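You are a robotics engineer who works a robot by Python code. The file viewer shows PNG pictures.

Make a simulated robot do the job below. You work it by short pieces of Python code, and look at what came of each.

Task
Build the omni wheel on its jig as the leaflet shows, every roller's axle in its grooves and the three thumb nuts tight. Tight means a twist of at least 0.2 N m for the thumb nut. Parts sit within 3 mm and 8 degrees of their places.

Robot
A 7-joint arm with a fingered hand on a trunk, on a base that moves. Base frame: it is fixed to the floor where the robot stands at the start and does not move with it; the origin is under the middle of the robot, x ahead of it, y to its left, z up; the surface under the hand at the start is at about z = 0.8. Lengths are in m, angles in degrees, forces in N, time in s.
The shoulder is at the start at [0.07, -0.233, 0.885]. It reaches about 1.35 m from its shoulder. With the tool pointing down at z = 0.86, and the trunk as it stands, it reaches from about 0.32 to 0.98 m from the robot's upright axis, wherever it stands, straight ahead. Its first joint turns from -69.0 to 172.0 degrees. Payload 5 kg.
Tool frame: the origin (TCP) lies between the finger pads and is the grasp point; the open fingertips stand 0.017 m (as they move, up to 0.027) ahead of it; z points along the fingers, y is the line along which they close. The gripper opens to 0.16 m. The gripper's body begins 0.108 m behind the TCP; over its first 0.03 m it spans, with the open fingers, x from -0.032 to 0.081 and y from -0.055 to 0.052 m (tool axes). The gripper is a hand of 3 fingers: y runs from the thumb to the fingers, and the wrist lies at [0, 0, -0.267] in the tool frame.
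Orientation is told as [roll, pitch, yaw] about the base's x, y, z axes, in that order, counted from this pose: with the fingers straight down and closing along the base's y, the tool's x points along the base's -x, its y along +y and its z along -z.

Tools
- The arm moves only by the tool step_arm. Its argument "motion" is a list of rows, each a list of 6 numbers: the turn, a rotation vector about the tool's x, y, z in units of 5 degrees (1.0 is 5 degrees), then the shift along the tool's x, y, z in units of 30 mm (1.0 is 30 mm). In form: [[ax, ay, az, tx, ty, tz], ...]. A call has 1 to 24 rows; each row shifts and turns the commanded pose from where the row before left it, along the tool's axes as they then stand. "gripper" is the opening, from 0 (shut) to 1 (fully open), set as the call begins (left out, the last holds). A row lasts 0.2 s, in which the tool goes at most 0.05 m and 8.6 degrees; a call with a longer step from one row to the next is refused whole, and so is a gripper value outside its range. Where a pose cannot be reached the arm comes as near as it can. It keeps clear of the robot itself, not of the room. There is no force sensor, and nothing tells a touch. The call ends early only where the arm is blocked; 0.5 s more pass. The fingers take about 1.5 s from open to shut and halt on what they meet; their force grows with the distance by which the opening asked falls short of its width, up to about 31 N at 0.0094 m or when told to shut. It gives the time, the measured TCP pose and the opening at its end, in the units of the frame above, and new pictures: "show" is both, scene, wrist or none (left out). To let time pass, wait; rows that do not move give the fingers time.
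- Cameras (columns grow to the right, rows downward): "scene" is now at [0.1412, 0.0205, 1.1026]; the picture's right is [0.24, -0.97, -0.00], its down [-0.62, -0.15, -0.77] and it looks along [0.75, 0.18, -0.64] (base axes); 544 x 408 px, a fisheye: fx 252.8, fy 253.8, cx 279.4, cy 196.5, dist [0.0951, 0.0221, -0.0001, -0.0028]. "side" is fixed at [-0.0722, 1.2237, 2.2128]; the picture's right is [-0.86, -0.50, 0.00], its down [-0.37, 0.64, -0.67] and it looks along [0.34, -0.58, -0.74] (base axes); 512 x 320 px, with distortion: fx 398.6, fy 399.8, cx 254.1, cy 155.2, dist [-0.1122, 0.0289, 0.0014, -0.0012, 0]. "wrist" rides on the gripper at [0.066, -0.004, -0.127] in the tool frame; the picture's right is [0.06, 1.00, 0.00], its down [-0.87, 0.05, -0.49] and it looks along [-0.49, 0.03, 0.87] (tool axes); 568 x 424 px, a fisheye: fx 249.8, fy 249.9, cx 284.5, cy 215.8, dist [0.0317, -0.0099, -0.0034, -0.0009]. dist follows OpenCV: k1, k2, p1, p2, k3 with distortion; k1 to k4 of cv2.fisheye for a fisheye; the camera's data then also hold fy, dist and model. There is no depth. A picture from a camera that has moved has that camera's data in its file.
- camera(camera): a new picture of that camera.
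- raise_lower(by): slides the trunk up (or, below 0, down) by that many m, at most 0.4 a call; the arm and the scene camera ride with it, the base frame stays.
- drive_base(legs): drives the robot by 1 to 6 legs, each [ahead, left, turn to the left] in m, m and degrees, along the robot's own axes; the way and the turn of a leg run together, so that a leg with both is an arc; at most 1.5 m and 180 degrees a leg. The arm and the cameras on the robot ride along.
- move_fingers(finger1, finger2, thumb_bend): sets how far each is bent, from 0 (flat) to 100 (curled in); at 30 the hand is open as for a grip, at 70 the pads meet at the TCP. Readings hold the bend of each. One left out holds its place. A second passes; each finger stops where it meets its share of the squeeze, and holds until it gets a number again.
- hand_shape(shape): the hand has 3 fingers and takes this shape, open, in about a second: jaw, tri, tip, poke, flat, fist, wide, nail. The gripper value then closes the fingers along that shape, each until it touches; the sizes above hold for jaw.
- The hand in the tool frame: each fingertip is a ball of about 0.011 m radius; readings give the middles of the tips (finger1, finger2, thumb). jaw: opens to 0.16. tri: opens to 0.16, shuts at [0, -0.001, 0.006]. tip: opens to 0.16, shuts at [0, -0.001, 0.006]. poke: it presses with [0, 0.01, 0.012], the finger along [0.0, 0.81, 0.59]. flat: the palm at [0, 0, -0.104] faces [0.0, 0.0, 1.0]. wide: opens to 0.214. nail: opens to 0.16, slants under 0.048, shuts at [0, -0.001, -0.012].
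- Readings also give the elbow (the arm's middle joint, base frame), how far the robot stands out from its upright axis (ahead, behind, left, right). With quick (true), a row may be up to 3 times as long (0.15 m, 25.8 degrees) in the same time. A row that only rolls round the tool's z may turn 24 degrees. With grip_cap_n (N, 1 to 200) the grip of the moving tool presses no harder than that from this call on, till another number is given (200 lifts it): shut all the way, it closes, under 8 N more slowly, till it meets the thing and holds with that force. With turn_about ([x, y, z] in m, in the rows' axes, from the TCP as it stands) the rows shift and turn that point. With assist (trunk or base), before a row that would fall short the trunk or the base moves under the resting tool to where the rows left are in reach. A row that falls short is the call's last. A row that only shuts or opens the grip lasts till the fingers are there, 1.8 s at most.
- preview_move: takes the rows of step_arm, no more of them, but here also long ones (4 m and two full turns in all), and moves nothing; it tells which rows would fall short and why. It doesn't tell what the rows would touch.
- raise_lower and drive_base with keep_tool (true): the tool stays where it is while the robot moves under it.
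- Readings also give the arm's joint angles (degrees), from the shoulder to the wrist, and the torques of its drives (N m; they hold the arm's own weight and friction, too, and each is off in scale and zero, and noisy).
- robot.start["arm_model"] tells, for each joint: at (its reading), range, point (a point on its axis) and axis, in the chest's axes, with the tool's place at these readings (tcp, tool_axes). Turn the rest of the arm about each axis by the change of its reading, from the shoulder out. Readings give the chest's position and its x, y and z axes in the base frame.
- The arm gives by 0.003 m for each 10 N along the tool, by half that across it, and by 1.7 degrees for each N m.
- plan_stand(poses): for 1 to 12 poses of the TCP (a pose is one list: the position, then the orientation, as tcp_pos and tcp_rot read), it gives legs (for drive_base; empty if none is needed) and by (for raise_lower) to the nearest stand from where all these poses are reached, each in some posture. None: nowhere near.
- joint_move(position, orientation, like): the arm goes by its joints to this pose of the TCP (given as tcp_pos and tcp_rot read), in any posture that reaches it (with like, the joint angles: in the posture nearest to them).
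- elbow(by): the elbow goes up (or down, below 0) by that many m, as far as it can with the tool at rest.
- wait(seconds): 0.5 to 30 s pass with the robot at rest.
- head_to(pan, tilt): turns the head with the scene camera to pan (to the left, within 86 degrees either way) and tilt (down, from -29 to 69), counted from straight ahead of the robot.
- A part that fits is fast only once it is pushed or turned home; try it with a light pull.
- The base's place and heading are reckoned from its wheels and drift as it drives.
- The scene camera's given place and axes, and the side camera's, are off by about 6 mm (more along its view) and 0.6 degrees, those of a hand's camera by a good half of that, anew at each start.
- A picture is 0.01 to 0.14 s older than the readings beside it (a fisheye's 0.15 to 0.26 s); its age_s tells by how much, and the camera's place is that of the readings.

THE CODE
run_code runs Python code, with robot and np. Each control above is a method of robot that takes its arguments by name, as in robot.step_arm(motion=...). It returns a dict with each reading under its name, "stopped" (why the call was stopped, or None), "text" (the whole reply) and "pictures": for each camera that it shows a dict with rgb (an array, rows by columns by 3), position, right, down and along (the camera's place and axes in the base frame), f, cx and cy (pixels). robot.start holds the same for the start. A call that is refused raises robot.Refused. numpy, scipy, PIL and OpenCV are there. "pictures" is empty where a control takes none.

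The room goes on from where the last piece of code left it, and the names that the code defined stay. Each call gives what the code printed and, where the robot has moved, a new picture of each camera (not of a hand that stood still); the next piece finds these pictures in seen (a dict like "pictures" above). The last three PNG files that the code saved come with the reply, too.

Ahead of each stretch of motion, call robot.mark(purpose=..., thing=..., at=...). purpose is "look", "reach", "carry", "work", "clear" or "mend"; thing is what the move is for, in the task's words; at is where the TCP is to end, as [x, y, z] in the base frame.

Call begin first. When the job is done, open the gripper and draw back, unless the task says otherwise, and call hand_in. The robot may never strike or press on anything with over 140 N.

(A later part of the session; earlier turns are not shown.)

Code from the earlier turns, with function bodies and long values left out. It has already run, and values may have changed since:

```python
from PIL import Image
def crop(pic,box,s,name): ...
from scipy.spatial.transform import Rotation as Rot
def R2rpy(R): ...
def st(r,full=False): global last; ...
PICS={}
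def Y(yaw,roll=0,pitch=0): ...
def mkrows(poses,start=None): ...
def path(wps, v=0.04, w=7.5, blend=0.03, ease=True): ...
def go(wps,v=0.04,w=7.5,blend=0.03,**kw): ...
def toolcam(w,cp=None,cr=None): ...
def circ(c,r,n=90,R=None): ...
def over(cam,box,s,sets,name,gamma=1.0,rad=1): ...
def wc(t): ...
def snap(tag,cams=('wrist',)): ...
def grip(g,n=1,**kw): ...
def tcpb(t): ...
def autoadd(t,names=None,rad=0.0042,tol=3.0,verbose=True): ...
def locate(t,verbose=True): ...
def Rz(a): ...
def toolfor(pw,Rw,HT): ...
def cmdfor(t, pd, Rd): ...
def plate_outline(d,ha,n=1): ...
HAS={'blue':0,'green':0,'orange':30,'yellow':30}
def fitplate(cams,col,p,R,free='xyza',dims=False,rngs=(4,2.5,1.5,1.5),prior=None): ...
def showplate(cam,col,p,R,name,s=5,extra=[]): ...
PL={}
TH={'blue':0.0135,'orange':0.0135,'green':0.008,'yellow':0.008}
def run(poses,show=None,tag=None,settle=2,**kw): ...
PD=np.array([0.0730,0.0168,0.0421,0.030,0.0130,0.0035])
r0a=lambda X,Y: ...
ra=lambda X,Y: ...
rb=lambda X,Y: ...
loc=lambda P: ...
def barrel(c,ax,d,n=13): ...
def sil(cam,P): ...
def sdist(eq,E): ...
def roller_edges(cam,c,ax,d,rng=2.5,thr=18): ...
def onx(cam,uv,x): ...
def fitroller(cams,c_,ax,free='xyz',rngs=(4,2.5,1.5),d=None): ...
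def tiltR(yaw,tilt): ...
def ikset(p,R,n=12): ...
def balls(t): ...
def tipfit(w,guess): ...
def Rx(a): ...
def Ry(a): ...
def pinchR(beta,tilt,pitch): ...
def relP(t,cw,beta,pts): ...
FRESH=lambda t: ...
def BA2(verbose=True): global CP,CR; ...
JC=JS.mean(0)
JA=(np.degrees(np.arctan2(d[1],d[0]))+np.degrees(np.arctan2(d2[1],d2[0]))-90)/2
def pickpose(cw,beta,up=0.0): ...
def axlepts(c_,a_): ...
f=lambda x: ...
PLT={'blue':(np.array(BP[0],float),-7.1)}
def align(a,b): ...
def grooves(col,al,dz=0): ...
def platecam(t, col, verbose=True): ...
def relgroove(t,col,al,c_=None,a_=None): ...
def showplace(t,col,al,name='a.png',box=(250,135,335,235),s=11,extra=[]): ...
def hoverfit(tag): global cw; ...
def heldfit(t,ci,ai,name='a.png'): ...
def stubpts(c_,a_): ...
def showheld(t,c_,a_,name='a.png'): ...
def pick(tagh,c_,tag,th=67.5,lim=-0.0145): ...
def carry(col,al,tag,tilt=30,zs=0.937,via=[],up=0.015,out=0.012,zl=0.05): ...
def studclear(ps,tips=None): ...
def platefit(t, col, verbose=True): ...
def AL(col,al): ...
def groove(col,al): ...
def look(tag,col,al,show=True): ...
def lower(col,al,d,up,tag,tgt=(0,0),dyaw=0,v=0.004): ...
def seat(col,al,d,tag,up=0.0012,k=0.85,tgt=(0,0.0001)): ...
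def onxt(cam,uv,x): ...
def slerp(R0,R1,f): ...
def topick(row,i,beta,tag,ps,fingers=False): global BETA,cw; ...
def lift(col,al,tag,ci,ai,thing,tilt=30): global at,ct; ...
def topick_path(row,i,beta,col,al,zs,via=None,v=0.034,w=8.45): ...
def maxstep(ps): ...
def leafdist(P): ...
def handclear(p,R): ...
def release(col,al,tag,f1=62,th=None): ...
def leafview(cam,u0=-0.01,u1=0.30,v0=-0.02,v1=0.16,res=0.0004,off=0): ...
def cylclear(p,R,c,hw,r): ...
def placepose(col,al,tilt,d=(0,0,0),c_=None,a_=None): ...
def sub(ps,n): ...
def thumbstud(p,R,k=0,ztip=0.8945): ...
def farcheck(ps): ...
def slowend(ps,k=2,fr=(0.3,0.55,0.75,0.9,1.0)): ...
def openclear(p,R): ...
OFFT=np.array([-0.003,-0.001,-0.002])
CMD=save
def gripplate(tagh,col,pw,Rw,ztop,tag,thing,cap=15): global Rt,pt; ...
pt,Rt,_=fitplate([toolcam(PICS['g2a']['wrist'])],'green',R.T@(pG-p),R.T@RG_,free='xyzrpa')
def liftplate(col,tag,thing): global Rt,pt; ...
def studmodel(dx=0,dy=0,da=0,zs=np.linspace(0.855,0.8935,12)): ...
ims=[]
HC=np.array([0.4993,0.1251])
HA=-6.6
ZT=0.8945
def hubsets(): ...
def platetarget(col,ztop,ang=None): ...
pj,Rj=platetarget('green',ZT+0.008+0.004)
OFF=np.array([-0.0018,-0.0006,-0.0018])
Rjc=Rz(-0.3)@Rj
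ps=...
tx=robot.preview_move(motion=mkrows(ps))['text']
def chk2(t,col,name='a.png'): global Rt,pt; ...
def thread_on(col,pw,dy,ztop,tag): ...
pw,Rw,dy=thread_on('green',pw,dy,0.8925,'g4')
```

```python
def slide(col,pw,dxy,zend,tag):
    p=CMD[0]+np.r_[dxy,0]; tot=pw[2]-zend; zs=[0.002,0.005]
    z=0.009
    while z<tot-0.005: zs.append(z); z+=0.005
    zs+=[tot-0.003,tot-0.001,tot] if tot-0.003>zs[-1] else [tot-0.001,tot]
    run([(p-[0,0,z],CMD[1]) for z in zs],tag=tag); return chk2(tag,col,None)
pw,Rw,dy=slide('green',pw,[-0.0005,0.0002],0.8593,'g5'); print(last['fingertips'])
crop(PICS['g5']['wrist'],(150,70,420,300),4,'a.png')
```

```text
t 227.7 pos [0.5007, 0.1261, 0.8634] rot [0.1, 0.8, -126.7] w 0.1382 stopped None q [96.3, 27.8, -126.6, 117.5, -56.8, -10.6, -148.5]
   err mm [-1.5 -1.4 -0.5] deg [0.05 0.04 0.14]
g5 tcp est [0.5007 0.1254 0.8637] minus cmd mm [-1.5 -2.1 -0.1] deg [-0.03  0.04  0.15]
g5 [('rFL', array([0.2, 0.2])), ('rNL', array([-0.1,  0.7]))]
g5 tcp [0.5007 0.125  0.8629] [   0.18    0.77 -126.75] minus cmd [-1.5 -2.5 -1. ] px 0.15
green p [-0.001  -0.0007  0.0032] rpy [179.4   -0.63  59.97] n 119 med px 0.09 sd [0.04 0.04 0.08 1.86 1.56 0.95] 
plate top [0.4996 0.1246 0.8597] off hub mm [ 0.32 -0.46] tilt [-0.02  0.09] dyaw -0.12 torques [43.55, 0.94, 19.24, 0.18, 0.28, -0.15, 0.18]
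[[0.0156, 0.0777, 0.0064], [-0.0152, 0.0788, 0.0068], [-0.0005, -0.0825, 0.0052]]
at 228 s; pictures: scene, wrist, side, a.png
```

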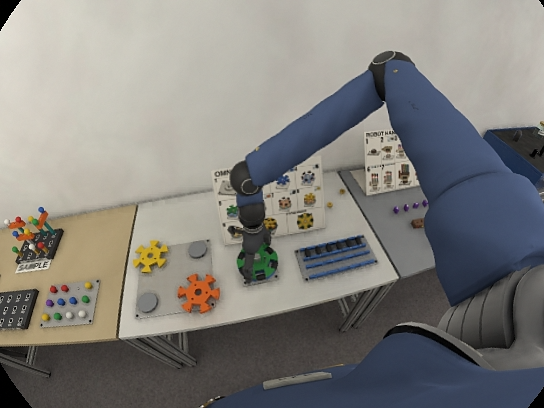

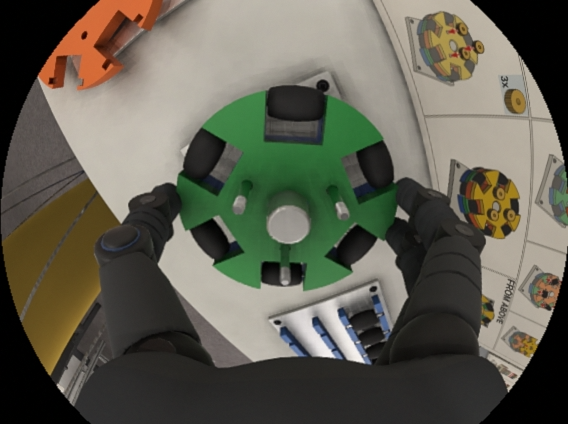

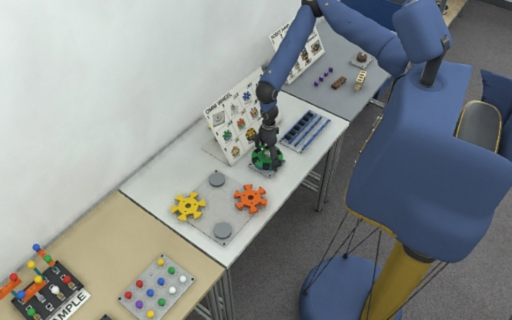

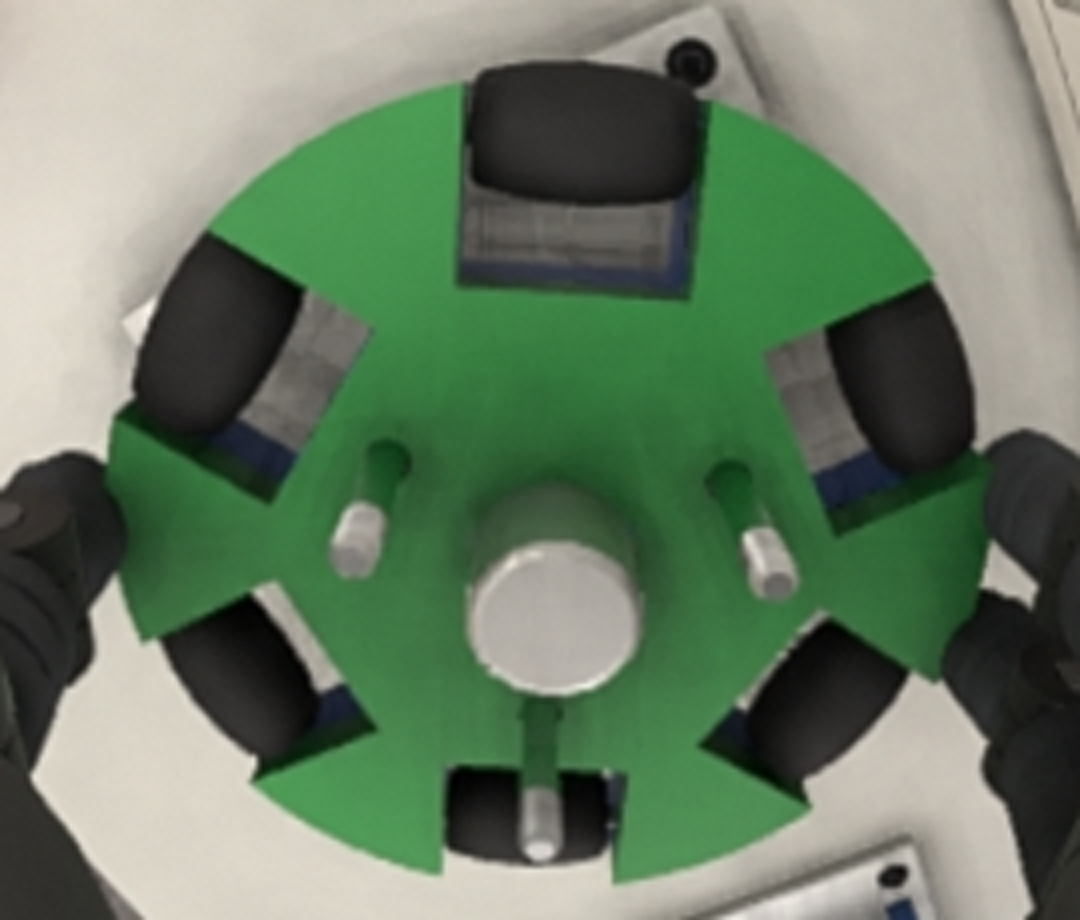

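```python
def letgo(col,tag,thing):
    robot.mark(purpose='clear',thing=thing,at=[float(CMD[0][0]),float(CMD[0][1]),0.93])
    run([(CMD[0].copy(),CMD[1].copy())],gripper=1.0); snap(tag)
    return chk2(tag,col,None)
pw,Rw,dy=letgo('green','g6','green cover'); GP=(pw,Rw)
```

```text
t 228.9 pos [0.5003, 0.1262, 0.863] rot [0.4, 0.8, -126.7] w 0.1599 stopped None q [96.2, 27.8, -126.6, 117.5, -56.8, -10.8, -148.4]
   err mm [-1.9 -1.3 -0.9] deg [-0.13 -0.2   0.14]
g6 tcp est [0.5005 0.1266 0.863 ] minus cmd mm [-1.7 -0.9 -0.9] deg [-0.12 -0.14  0.15]
g6 [('rNL', array([-0.6,  0.2]))]
g6 tcp [0.501  0.1264 0.8628] [   0.35    0.77 -126.66] minus cmd [-1.2 -1.1 -1.1] px 0.02
green p [-0.0013 -0.0006  0.0028] rpy [179.52  -0.77  59.94] n 116 med px 0.1 sd [0.04 0.04 0.08 1.6  1.62 1.05] 
plate top [0.4997 0.1258 0.86  ] off hub mm [0.42 0.66] tilt [0.02 0.08] dyaw 0.01 torques [43.77, -0.22, 19.08, 0.74, 0.05, -0.22, 0.36]
at 229 s; pictures: scene, wrist, side
```

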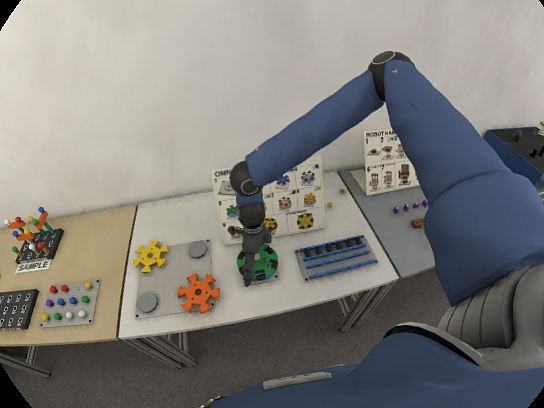

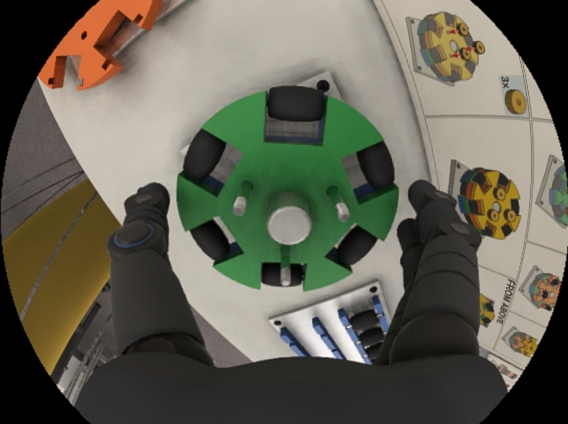

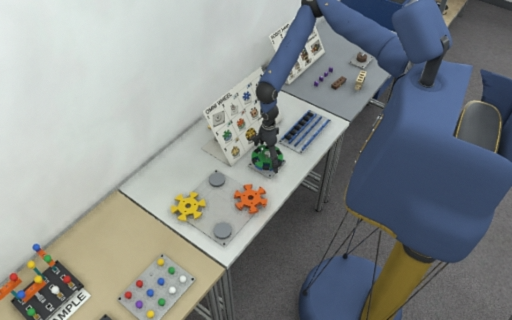

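```python
P,_=plate_outline(PD,0,3)
cam=wc('g6')
sets=[P@GP[1].T+GP[0],P@GP[1].T+GP[0]-[0,0,0.0085],P@GP[1].T+GP[0]-[0,0,0.0225]]
im1=over(cam,(170,140,240,210),9,[],None,0.6); im2=over(cam,(335,145,405,215),9,[],None,0.6)
im3=over(cam,(170,140,240,210),9,sets,None,0.6); im4=over(cam,(335,145,405,215),9,sets,None,0.6)
Image.fromarray(np.vstack([np.hstack([im1,im2]),np.hstack([im3,im4])])).save('a.png')
Ro_=Y(220.2); po=np.array([0.4564,0.3522,0.868])
ps=path([(CMD[0]+[0,0,0.07],CMD[1]),(np.r_[po[:2]-OFFT[:2],0.925],Ro_),(po-OFFT,Ro_)],v=0.032,blend=0.025)
print(len(ps),[openclear(p,R) for p,R in ps],np.round([p[2] for p,R in ps],3))
print(robot.preview_move(motion=mkrows(ps))['text'])
```

```text
13 [50, 65, 77, 87, 95, 104, 112, 121, 131, 144, 148, 137, 130] [0.879 0.908 0.929 0.933 0.931 0.93  0.929 0.928 0.927 0.925 0.912 0.885 0.87 ]
every row is in reach
fingertips at the last pose, as now bent (base frame): [[0.526, 0.293, 0.862], [0.504, 0.273, 0.861], [0.396, 0.422, 0.862]]
at 229 s; pictures: scene, wrist, side, a.png
```

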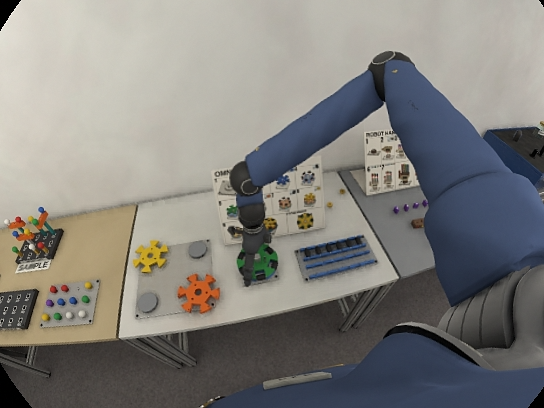

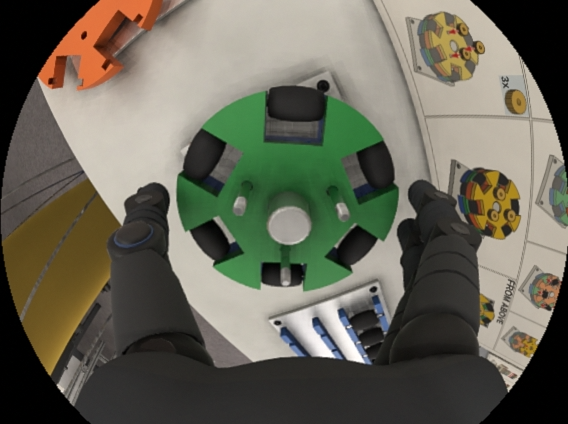

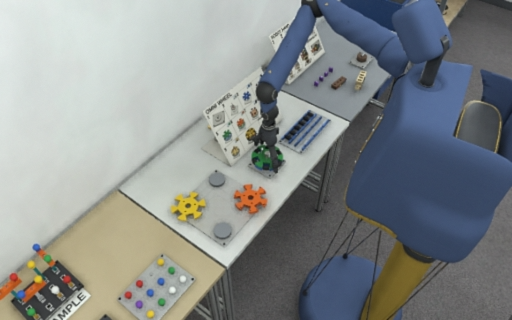

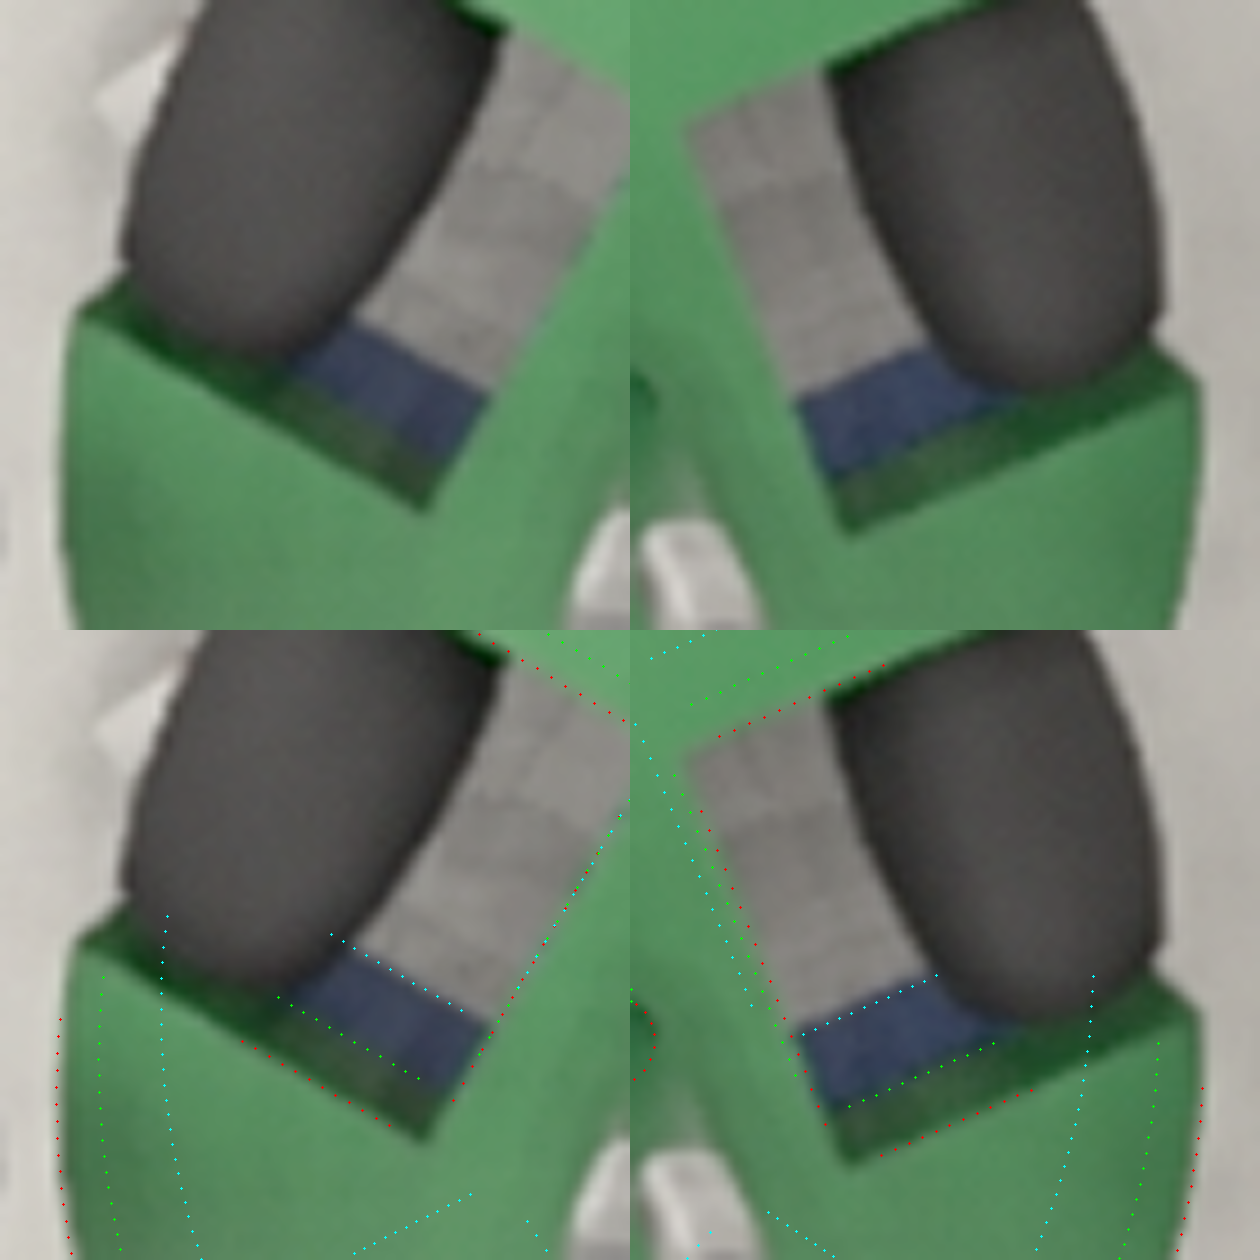

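```python
robot.mark(purpose='reach',thing='orange plate',at=[0.4564,0.3522,0.835])
run(ps,tag='o1'); autoadd('o1'); locate('o1')
pO,RO_,_=fitplate([wc('o1')],'orange',*PL['orange'],free='xyza')
showplate(wc('o1'),'orange',pO,RO_,'a.png')
```

```text
t 232.1 pos [0.4562, 0.3529, 0.8672] rot [0.3, -0.1, -139.7] w 0.1598 stopped None q [92.4, 5.1, -118.7, 110.1, -62.7, -7.4, -117.7]
   err mm [-3.2 -0.3 -2.8] deg [-0.29 -0.12  0.1 ]
o1 tcp est [0.4563 0.3526 0.8674] minus cmd mm [-3.1 -0.6 -2.6] deg [-0.27 -0.06  0.14]
o1 [('jNL', array([-0.5, -0.8]))]
o1 tcp [0.4562 0.352  0.8681] [   0.26   -0.15 -139.67] minus cmd [-3.2 -1.2 -1.9] px 0.03
orange p [0.4556 0.3525 0.8351] rpy [  0.     0.   -19.67] n 173 med px 0.12 sd [0.04 0.04 0.08 0.83]
at 232 s; pictures: scene, wrist, side, a.png
```

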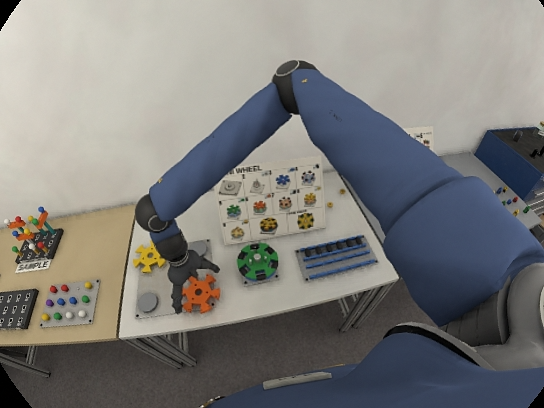

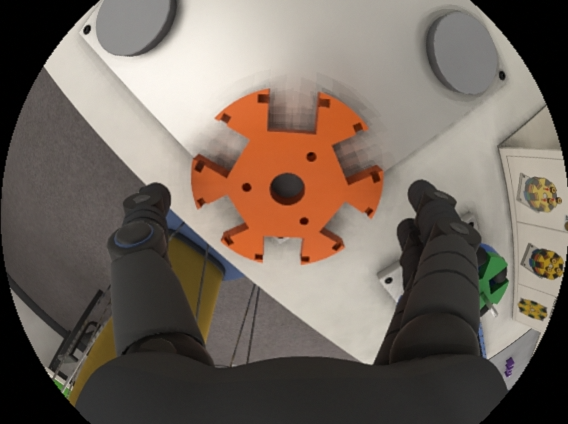

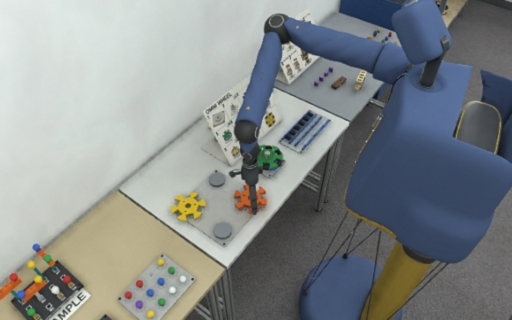

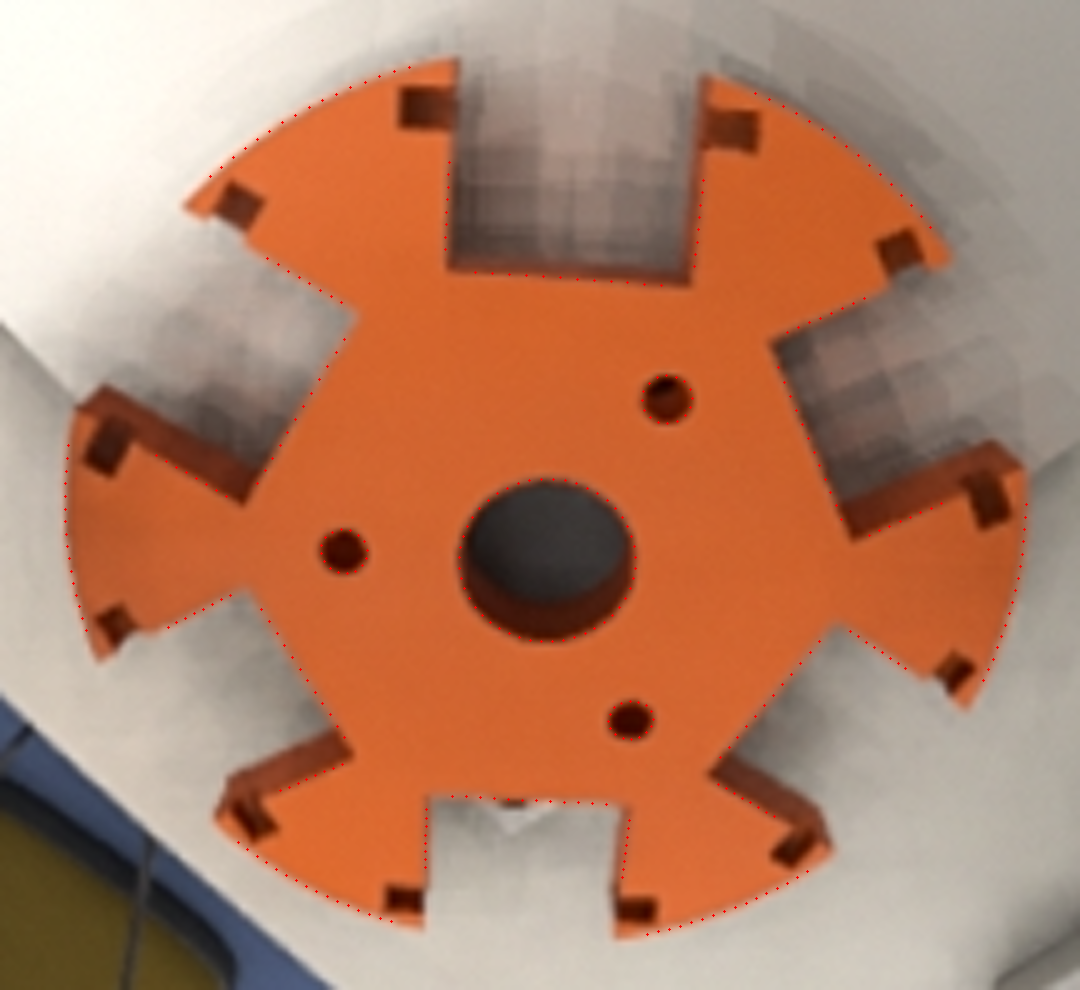

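```python
def gripplate(tagh,col,pw,Rw,ztop,cap=15):
    global pt,Rt
    p,R=tcpb(tagh); ang=np.degrees(np.arctan2(Rw[1,0],Rw[0,0])); yaw=R2rpy(R)[2]
    dy=((ang+30-(yaw+90))+30)%60-30; Rd=Y(yaw+dy); pd_=pw+[0,0,ztop]
    pc,Rc=cmdfor(tagh,pd_,Rd); print('move',np.round((pc-CMD[0])*1e3,1),'dyaw',round(dy,2))
    mid=pc.copy(); mid[2]=CMD[0][2]-0.012
    go([(mid,Rc),(pc,Rc)],v=0.012,blend=0.006)
    grip(0.0,1,grip_cap_n=cap); print(last['fingertips'])
    assert 0.135<last['grip_width']<0.142
    pt,Rt=Rd.T@(pw-pd_),Rd.T@Rw
ZTOP={'green':0.8595,'orange':0.8735,'yellow':0.882}; TH['orange']=0.014; TH['yellow']=0.0085
gripplate('o1','orange',pO,RO_,-0.0003,cap=25)
liftplate('orange','o2','orange plate onto the studs')
```

```text
move [ -0.6   0.6 -33.4] dyaw -0.01
t 233.1 pos [0.4561, 0.3519, 0.8339] rot [-0.1, 0.4, -139.7] w 0.1598 stopped None q [89.8, 4.9, -120.2, 108.2, -61.1, -9.7, -119.5]
   err mm [-2.7 -1.9 -2.7] deg [ 0.04 -0.3   0.1 ]
t 234.4 pos [0.4563, 0.3522, 0.8338] rot [-0.2, 0.5, -139.7] w 0.1404 stopped None q [89.8, 5.0, -120.2, 108.3, -61.0, -9.7, -119.4]
   err mm [-2.5 -1.6 -2.8] deg [ 0.18 -0.31  0.11]
[[0.0155, 0.0785, 0.007], [-0.0148, 0.0798, 0.0069], [-0.0003, -0.0823, 0.007]]
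t 235.7 pos [0.4562, 0.3521, 0.8463] rot [-0.2, 0.5, -139.7] w 0.138 stopped None q [90.7, 5.2, -119.5, 109.1, -61.6, -9.1, -118.9]
   err mm [-2.6 -1.7 -2.3] deg [ 0.18 -0.31  0.11]
o2 tcp est [0.4564 0.352  0.8468] minus cmd mm [-2.4 -1.8 -1.8] deg [ 0.09 -0.27  0.14]
[[0.015, 0.0778, 0.0065], [-0.0144, 0.0781, 0.0079], [0.0002, -0.0826, 0.0059]]
orange p [ 0.0004 -0.0006 -0.0006] rpy [179.61  -0.3   59.96] n 169 med px 0.12 sd [0.04 0.03 0.08 1.77 1.56 0.79]
at 236 s; pictures: scene, wrist, side, a.png
```

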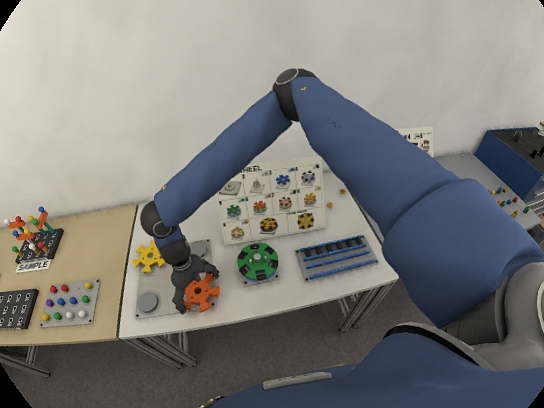

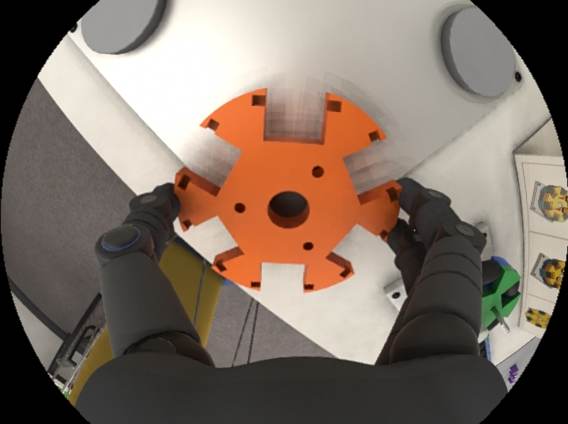

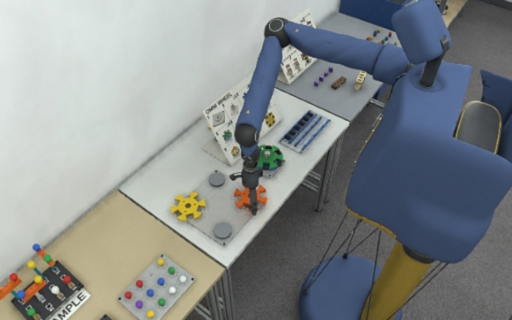

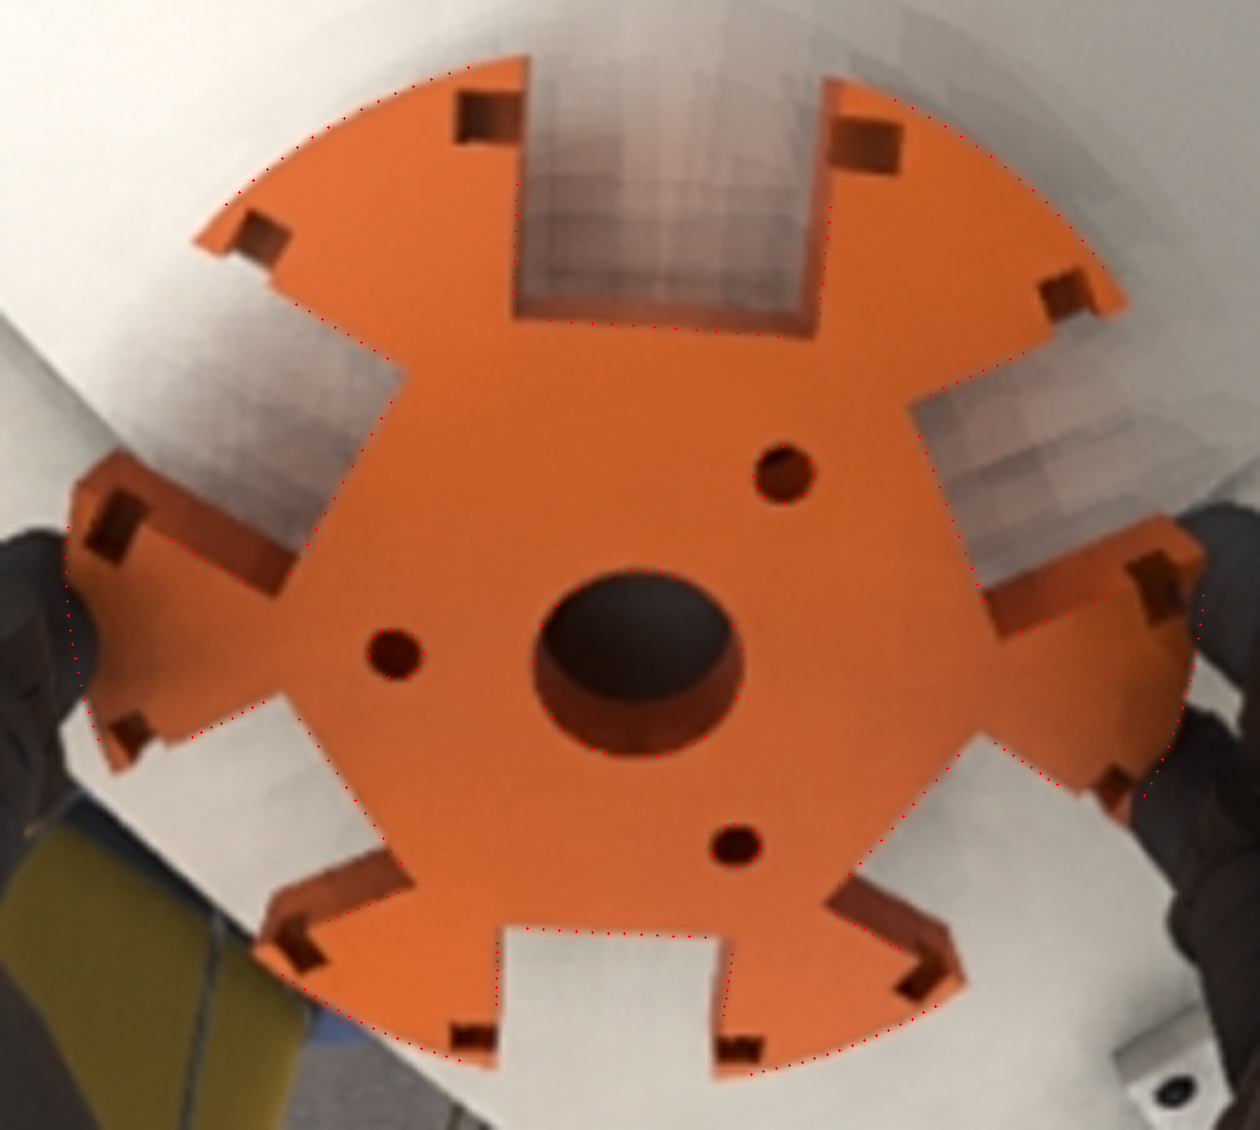

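```python
HC=np.array([0.4994,0.1251]); ZT=0.8940
pj,Rj=platetarget('orange',ZT+0.014+0.004); print(pj,R2rpy(Rj))
OFF=np.array([-0.0015,-0.0017,-0.0018]); Rjc=Rot.from_rotvec(np.radians([0.15,0.2,-0.15])).as_matrix()@Rj
ps=path([(np.r_[CMD[0][:2]+[0.002,-0.01],0.925],CMD[1]),(pj-OFF+[0,0,0.016],Rjc),(pj-OFF,Rjc)],v=0.024,blend=0.03)
print(len(ps),[openclear(p,R) for p,R in ps],np.round([p[1:] for p,R in ps],3).tolist())
tx=robot.preview_move(motion=mkrows(ps))['text']; assert 'every row is in reach' in tx
run(ps,tag='o3'); pw,Rw,dy=chk2('o3','orange')
```

```text
[0.4993 0.1244 0.9114] [   0.0651    0.4847 -156.6394]
15 [126, 133, 141, 143, 139, 132, 128, 124, 119, 115, 111, 107, 103, 97, 92] [[0.352, 0.86], [0.349, 0.882], [0.346, 0.904], [0.337, 0.918], [0.32, 0.925], [0.298, 0.926], [0.276, 0.926], [0.254, 0.927], [0.232, 0.927], [0.21, 0.928], [0.188, 0.928], [0.166, 0.928], [0.144, 0.929], [0.126, 0.924], [0.126, 0.913]]
t 239.4 pos [0.4988, 0.1245, 0.9106] rot [0.0, 0.6, -156.5] w 0.1374 stopped None q [98.6, 29.8, -122.3, 120.5, -61.9, -8.0, -116.9]
   err mm [-2.  -1.6 -2.6] deg [-0.04 -0.28  0.29]
o3 tcp est [0.4988 0.1249 0.9114] minus cmd mm [-2.  -1.2 -1.8] deg [-0.06 -0.25  0.31]
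o3 [('jFL', array([-0.9, -0.4]))]
o3 tcp [0.4988 0.1241 0.9114] [   0.02    0.56 -156.5 ] minus cmd [-1.9 -2.  -1.8] px 0.02
orange p [ 0.0004 -0.0005 -0.0007] rpy [179.64  -0.37  59.96] n 164 med px 0.17 sd [0.04 0.03 0.08 2.17 1.75 0.98] 
plate top [0.499  0.1248 0.912 ] off hub mm [-0.38 -0.33] tilt [0.12 0.07] dyaw 0.15 torques [43.04, 0.66, 20.14, -0.48, 0.16, -0.23, 0.16]
at 239 s; pictures: scene, wrist, side, a.png
```

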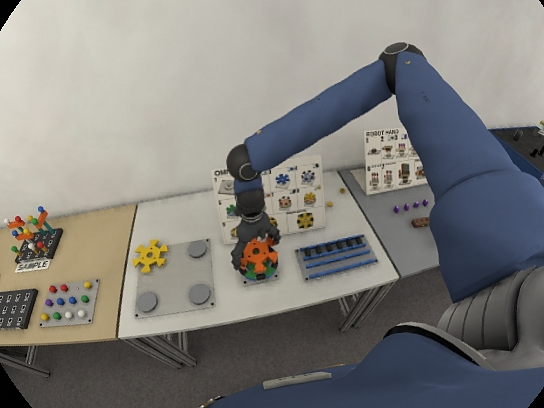

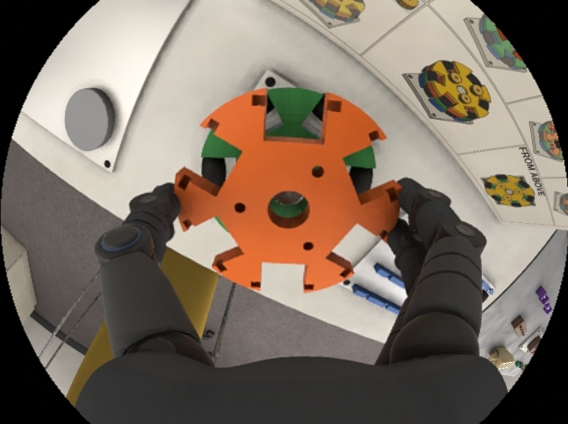

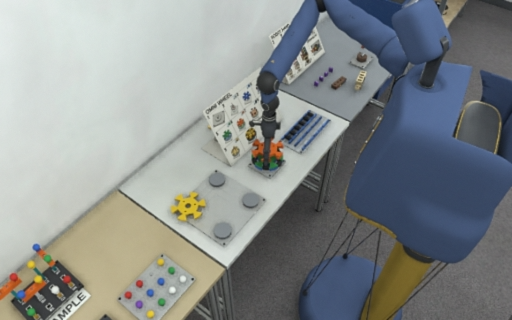

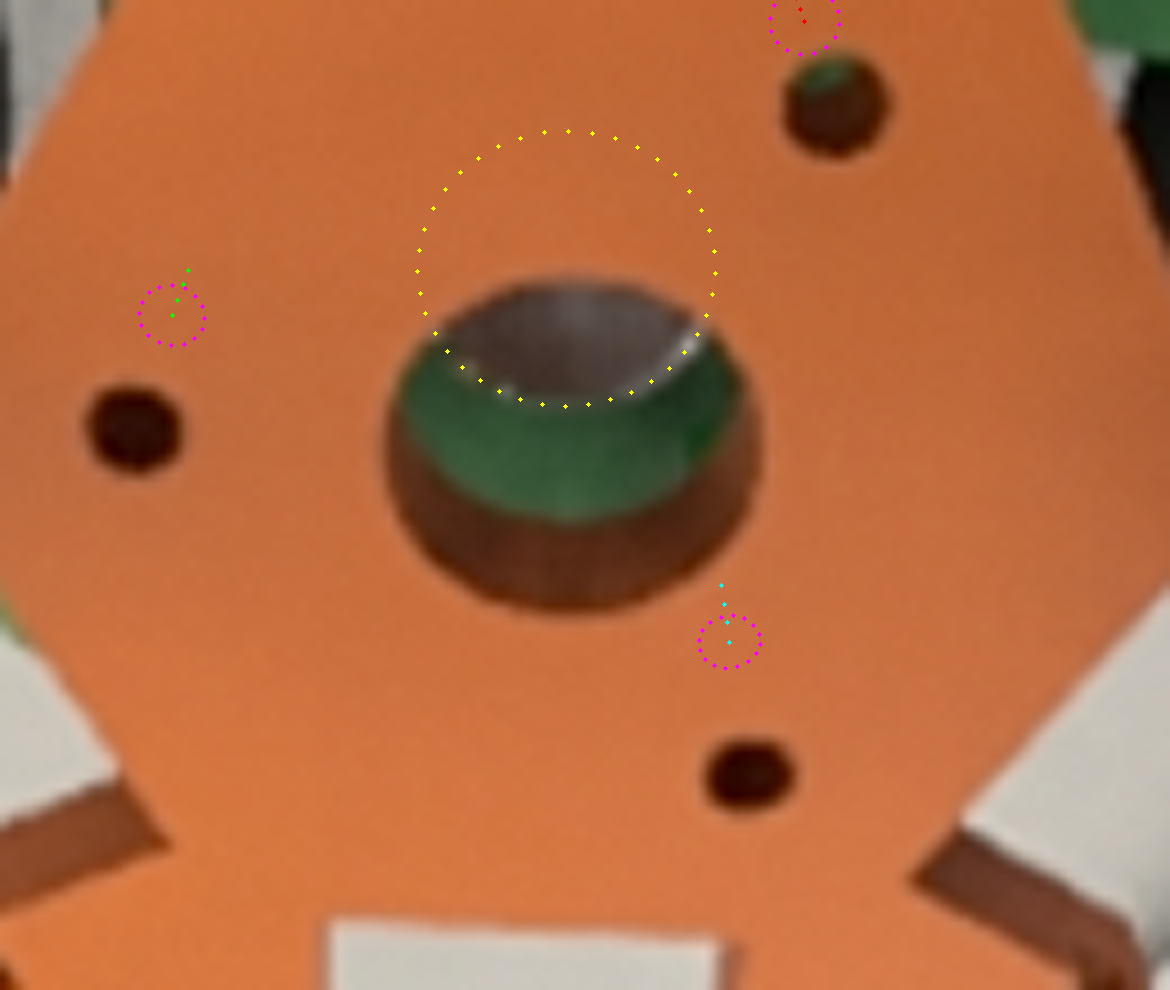

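```python
pw,Rw,dy=thread_on('orange',pw+[0.0001,0.0001,0],dy,0.8965,'o4')
```

```text
t 241.2 pos [0.4995, 0.1259, 0.8952] rot [0.1, 0.6, -156.5] w 0.1373 stopped None q [97.2, 29.5, -122.7, 119.5, -61.3, -9.1, -117.6]
   err mm [-1.6 -0.5 -2.5] deg [-0.14 -0.32  0.39]
o4 tcp est [0.4996 0.1255 0.8953] minus cmd mm [-1.5 -0.8 -2.4] deg [-0.07 -0.31  0.46]
o4 [('jFL', array([-1.7, -1.2])), ('rNL', array([-0.6, -0.2]))]
o4 tcp [0.4992 0.124  0.8947] [   0.04    0.61 -156.46] minus cmd [-1.9 -2.4 -3. ] px 0.04
orange p [ 0.0005 -0.0007 -0.0007] rpy [179.56  -0.29  59.93] n 167 med px 0.18 sd [0.04 0.03 0.08 1.85 1.67 0.88] 
plate top [0.4994 0.1247 0.8954] off hub mm [-0.05 -0.36] tilt [ 0.08 -0.05] dyaw 0.2 torques [43.91, 0.27, 18.62, 0.31, 0.0, -0.21, 0.25]
at 241 s; pictures: scene, wrist, side, a.png
```

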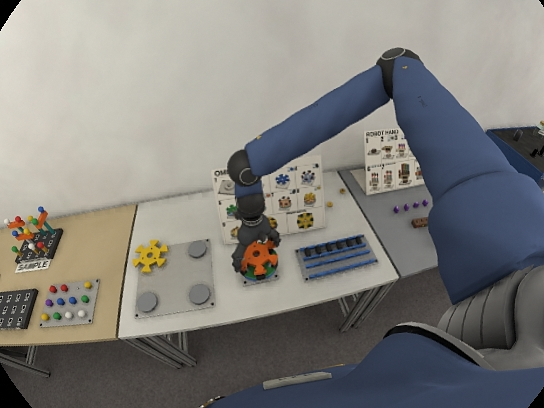

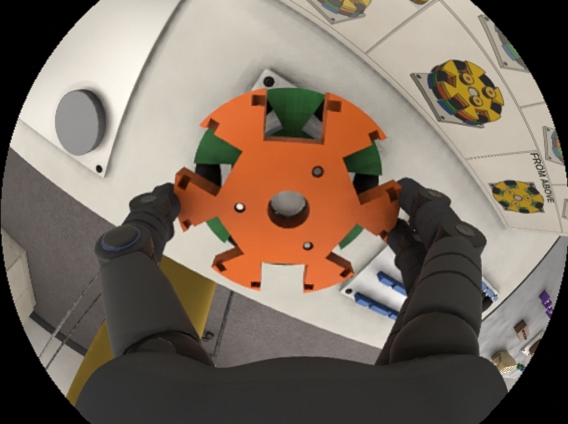

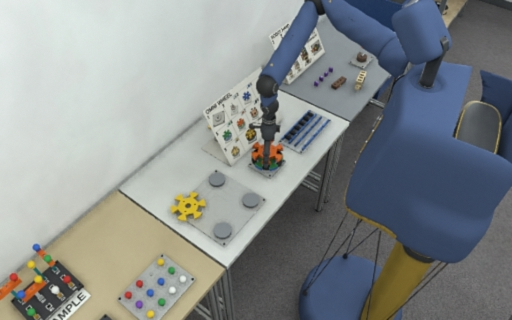

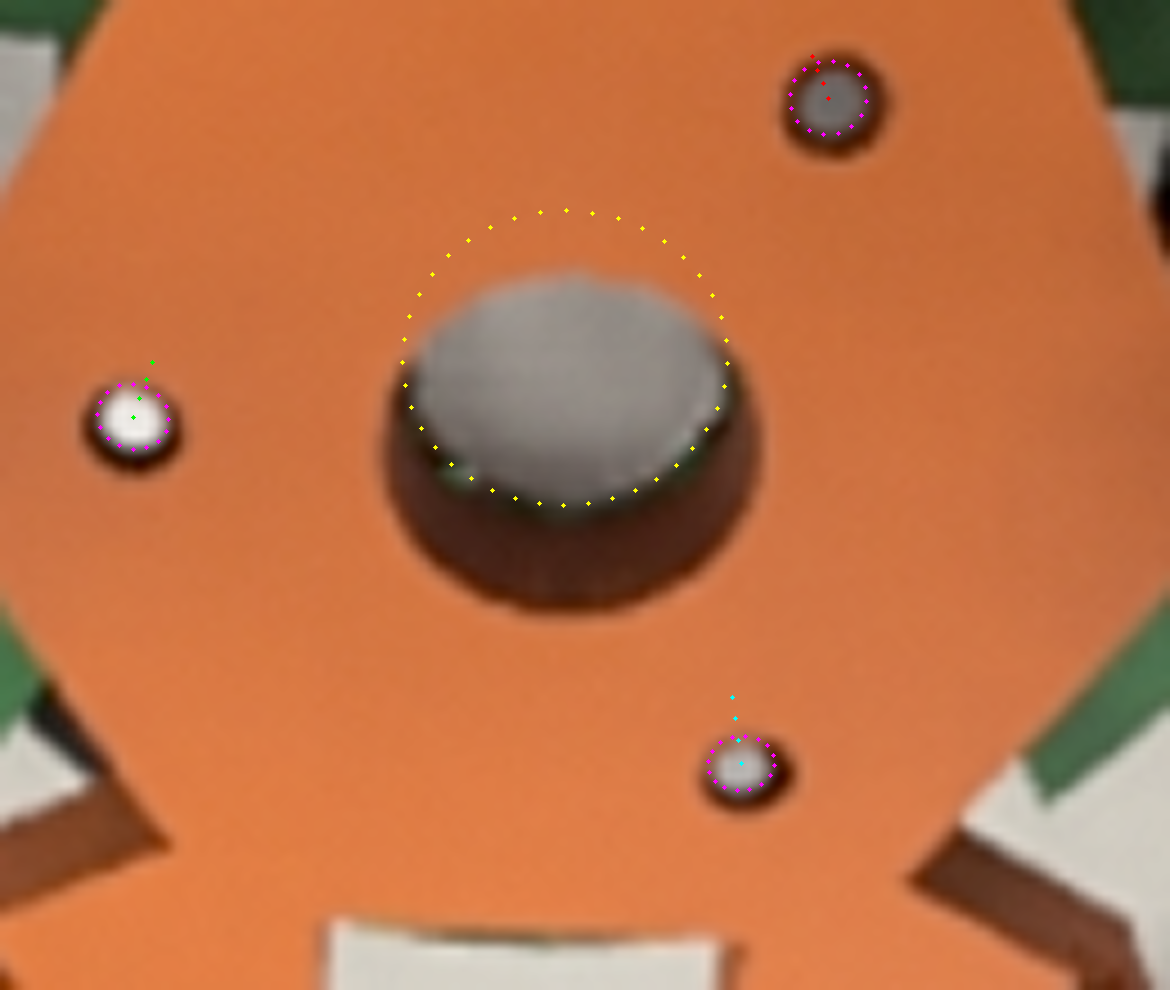

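```python
pw,Rw,dy=slide('orange',pw,[0,0.0002],0.8737,'o5'); print(last['fingertips'])
crop(PICS['o5']['wrist'],(150,70,420,300),4,'a.png')
```

```text
t 243.0 pos [0.4996, 0.1253, 0.8743] rot [0.1, 0.6, -156.5] w 0.1373 stopped None q [95.4, 29.2, -123.2, 118.2, -60.4, -10.5, -118.6]
   err mm [-1.5 -1.3 -1.6] deg [-0.14 -0.32  0.39]
o5 tcp est [0.4995 0.1257 0.874 ] minus cmd mm [-1.6 -0.9 -2. ] deg [-0.1  -0.26  0.41]
o5 [('jFL', array([-1.1, -1.3])), ('rNL', array([-0.4,  0.1]))]
o5 tcp [0.499  0.1245 0.8732] [   0.04    0.57 -156.46] minus cmd [-2.  -2.  -2.8] px 0.04
orange p [ 0.0005 -0.0006 -0.0008] rpy [179.57  -0.29  59.92] n 158 med px 0.17 sd [0.04 0.03 0.09 1.72 1.63 0.82] 
plate top [0.4992 0.1253 0.874 ] off hub mm [-0.23  0.2 ] tilt [ 0.04 -0.04] dyaw 0.22 torques [43.05, 1.41, 20.46, 0.39, 0.23, -0.32, 0.26]
[[0.015, 0.0778, 0.0065], [-0.0144, 0.0781, 0.0079], [0.0002, -0.0826, 0.0059]]
at 243 s; pictures: scene, wrist, side, a.png
```

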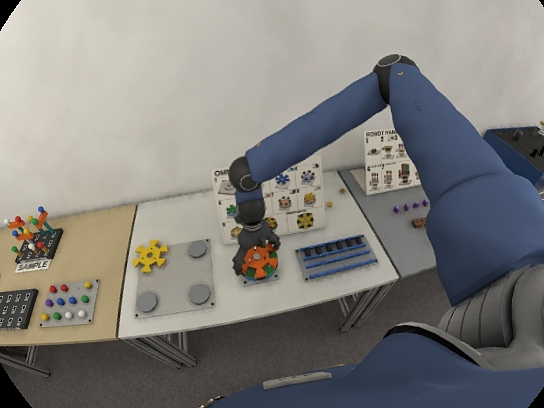

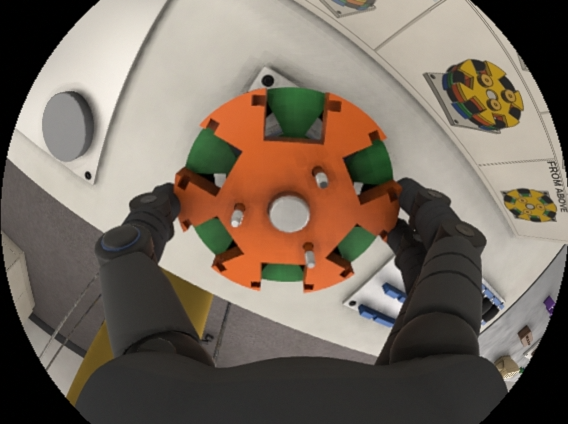

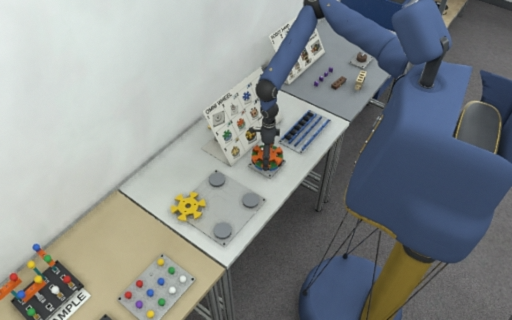

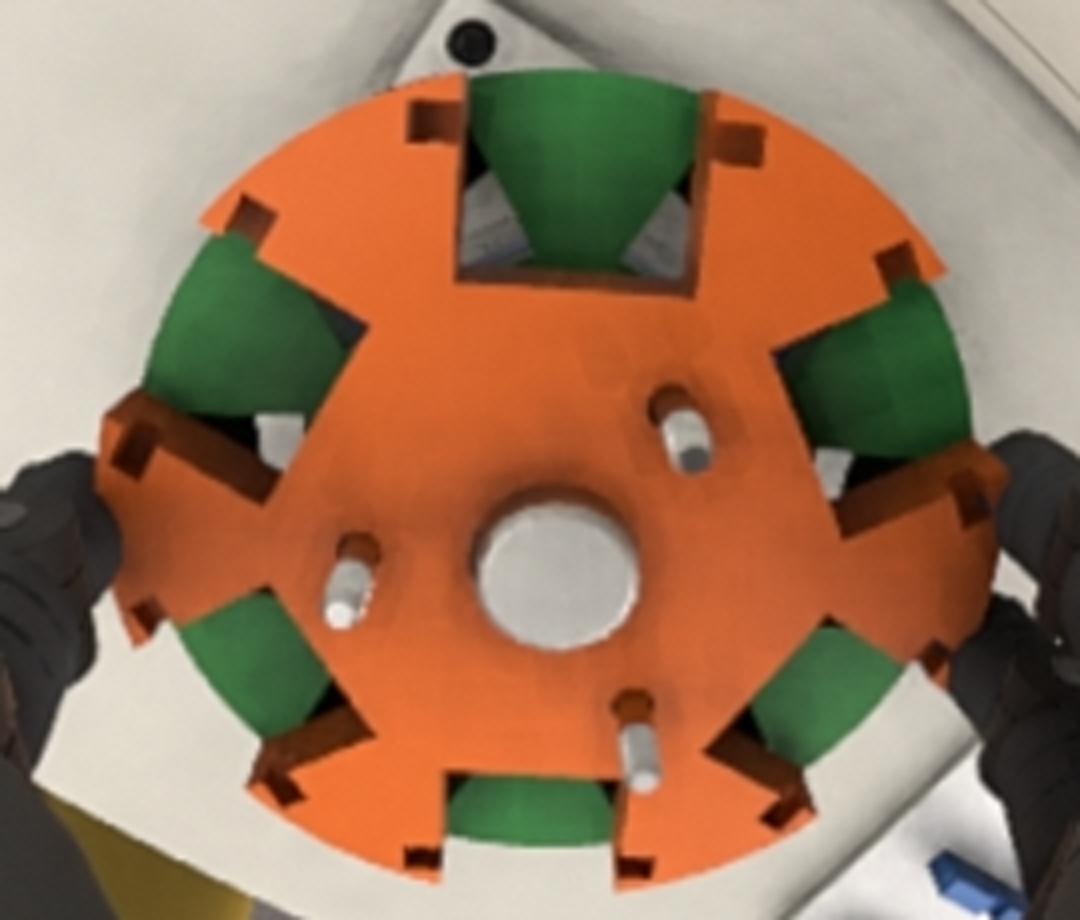

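```python
pw,Rw,dy=letgo('orange','o6','orange plate'); OP=(pw,Rw)
PLT['orange']=(np.r_[pw[:2],0.8737],np.degrees(np.arctan2(Rw[1,0],Rw[0,0]))); print(PLT['orange'])
cam=wc('o6'); G=np.vstack([grooves('orange',23+60*k) for k in range(6)])
over(cam,(165,75,410,300),5,[G],'a.png',0.7)
```

```text
t 244.4 pos [0.4992, 0.1253, 0.8737] rot [0.1, 0.6, -156.5] w 0.1598 stopped None q [95.3, 29.2, -123.3, 118.2, -60.4, -10.5, -118.7]
   err mm [-1.9 -1.3 -2.2] deg [-0.14 -0.32  0.39]
o6 tcp est [0.4992 0.125  0.8735] minus cmd mm [-1.9 -1.5 -2.5] deg [-0.12 -0.31  0.4 ]
o6 [('jFL', array([-1.2, -0.8])), ('rNL', array([-0.7,  0.1]))]
o6 tcp [0.4991 0.124  0.873 ] [   0.09    0.61 -156.43] minus cmd [-2.  -2.6 -3. ] px 0.03
orange p [ 0.0005 -0.0009 -0.0008] rpy [179.5   -0.39  59.95] n 169 med px 0.15 sd [0.04 0.04 0.07 1.43 1.52 0.77] 
plate top [0.4992 0.125  0.8738] off hub mm [-0.22 -0.14] tilt [-0.01  0.01] dyaw 0.22 torques [42.22, 0.78, 19.57, -0.66, 0.09, -0.23, 0.13]
(array([0.4992, 0.125 , 0.8737]), np.float64(-36.378211743820145))
at 244 s; pictures: scene, wrist, side, a.png
```

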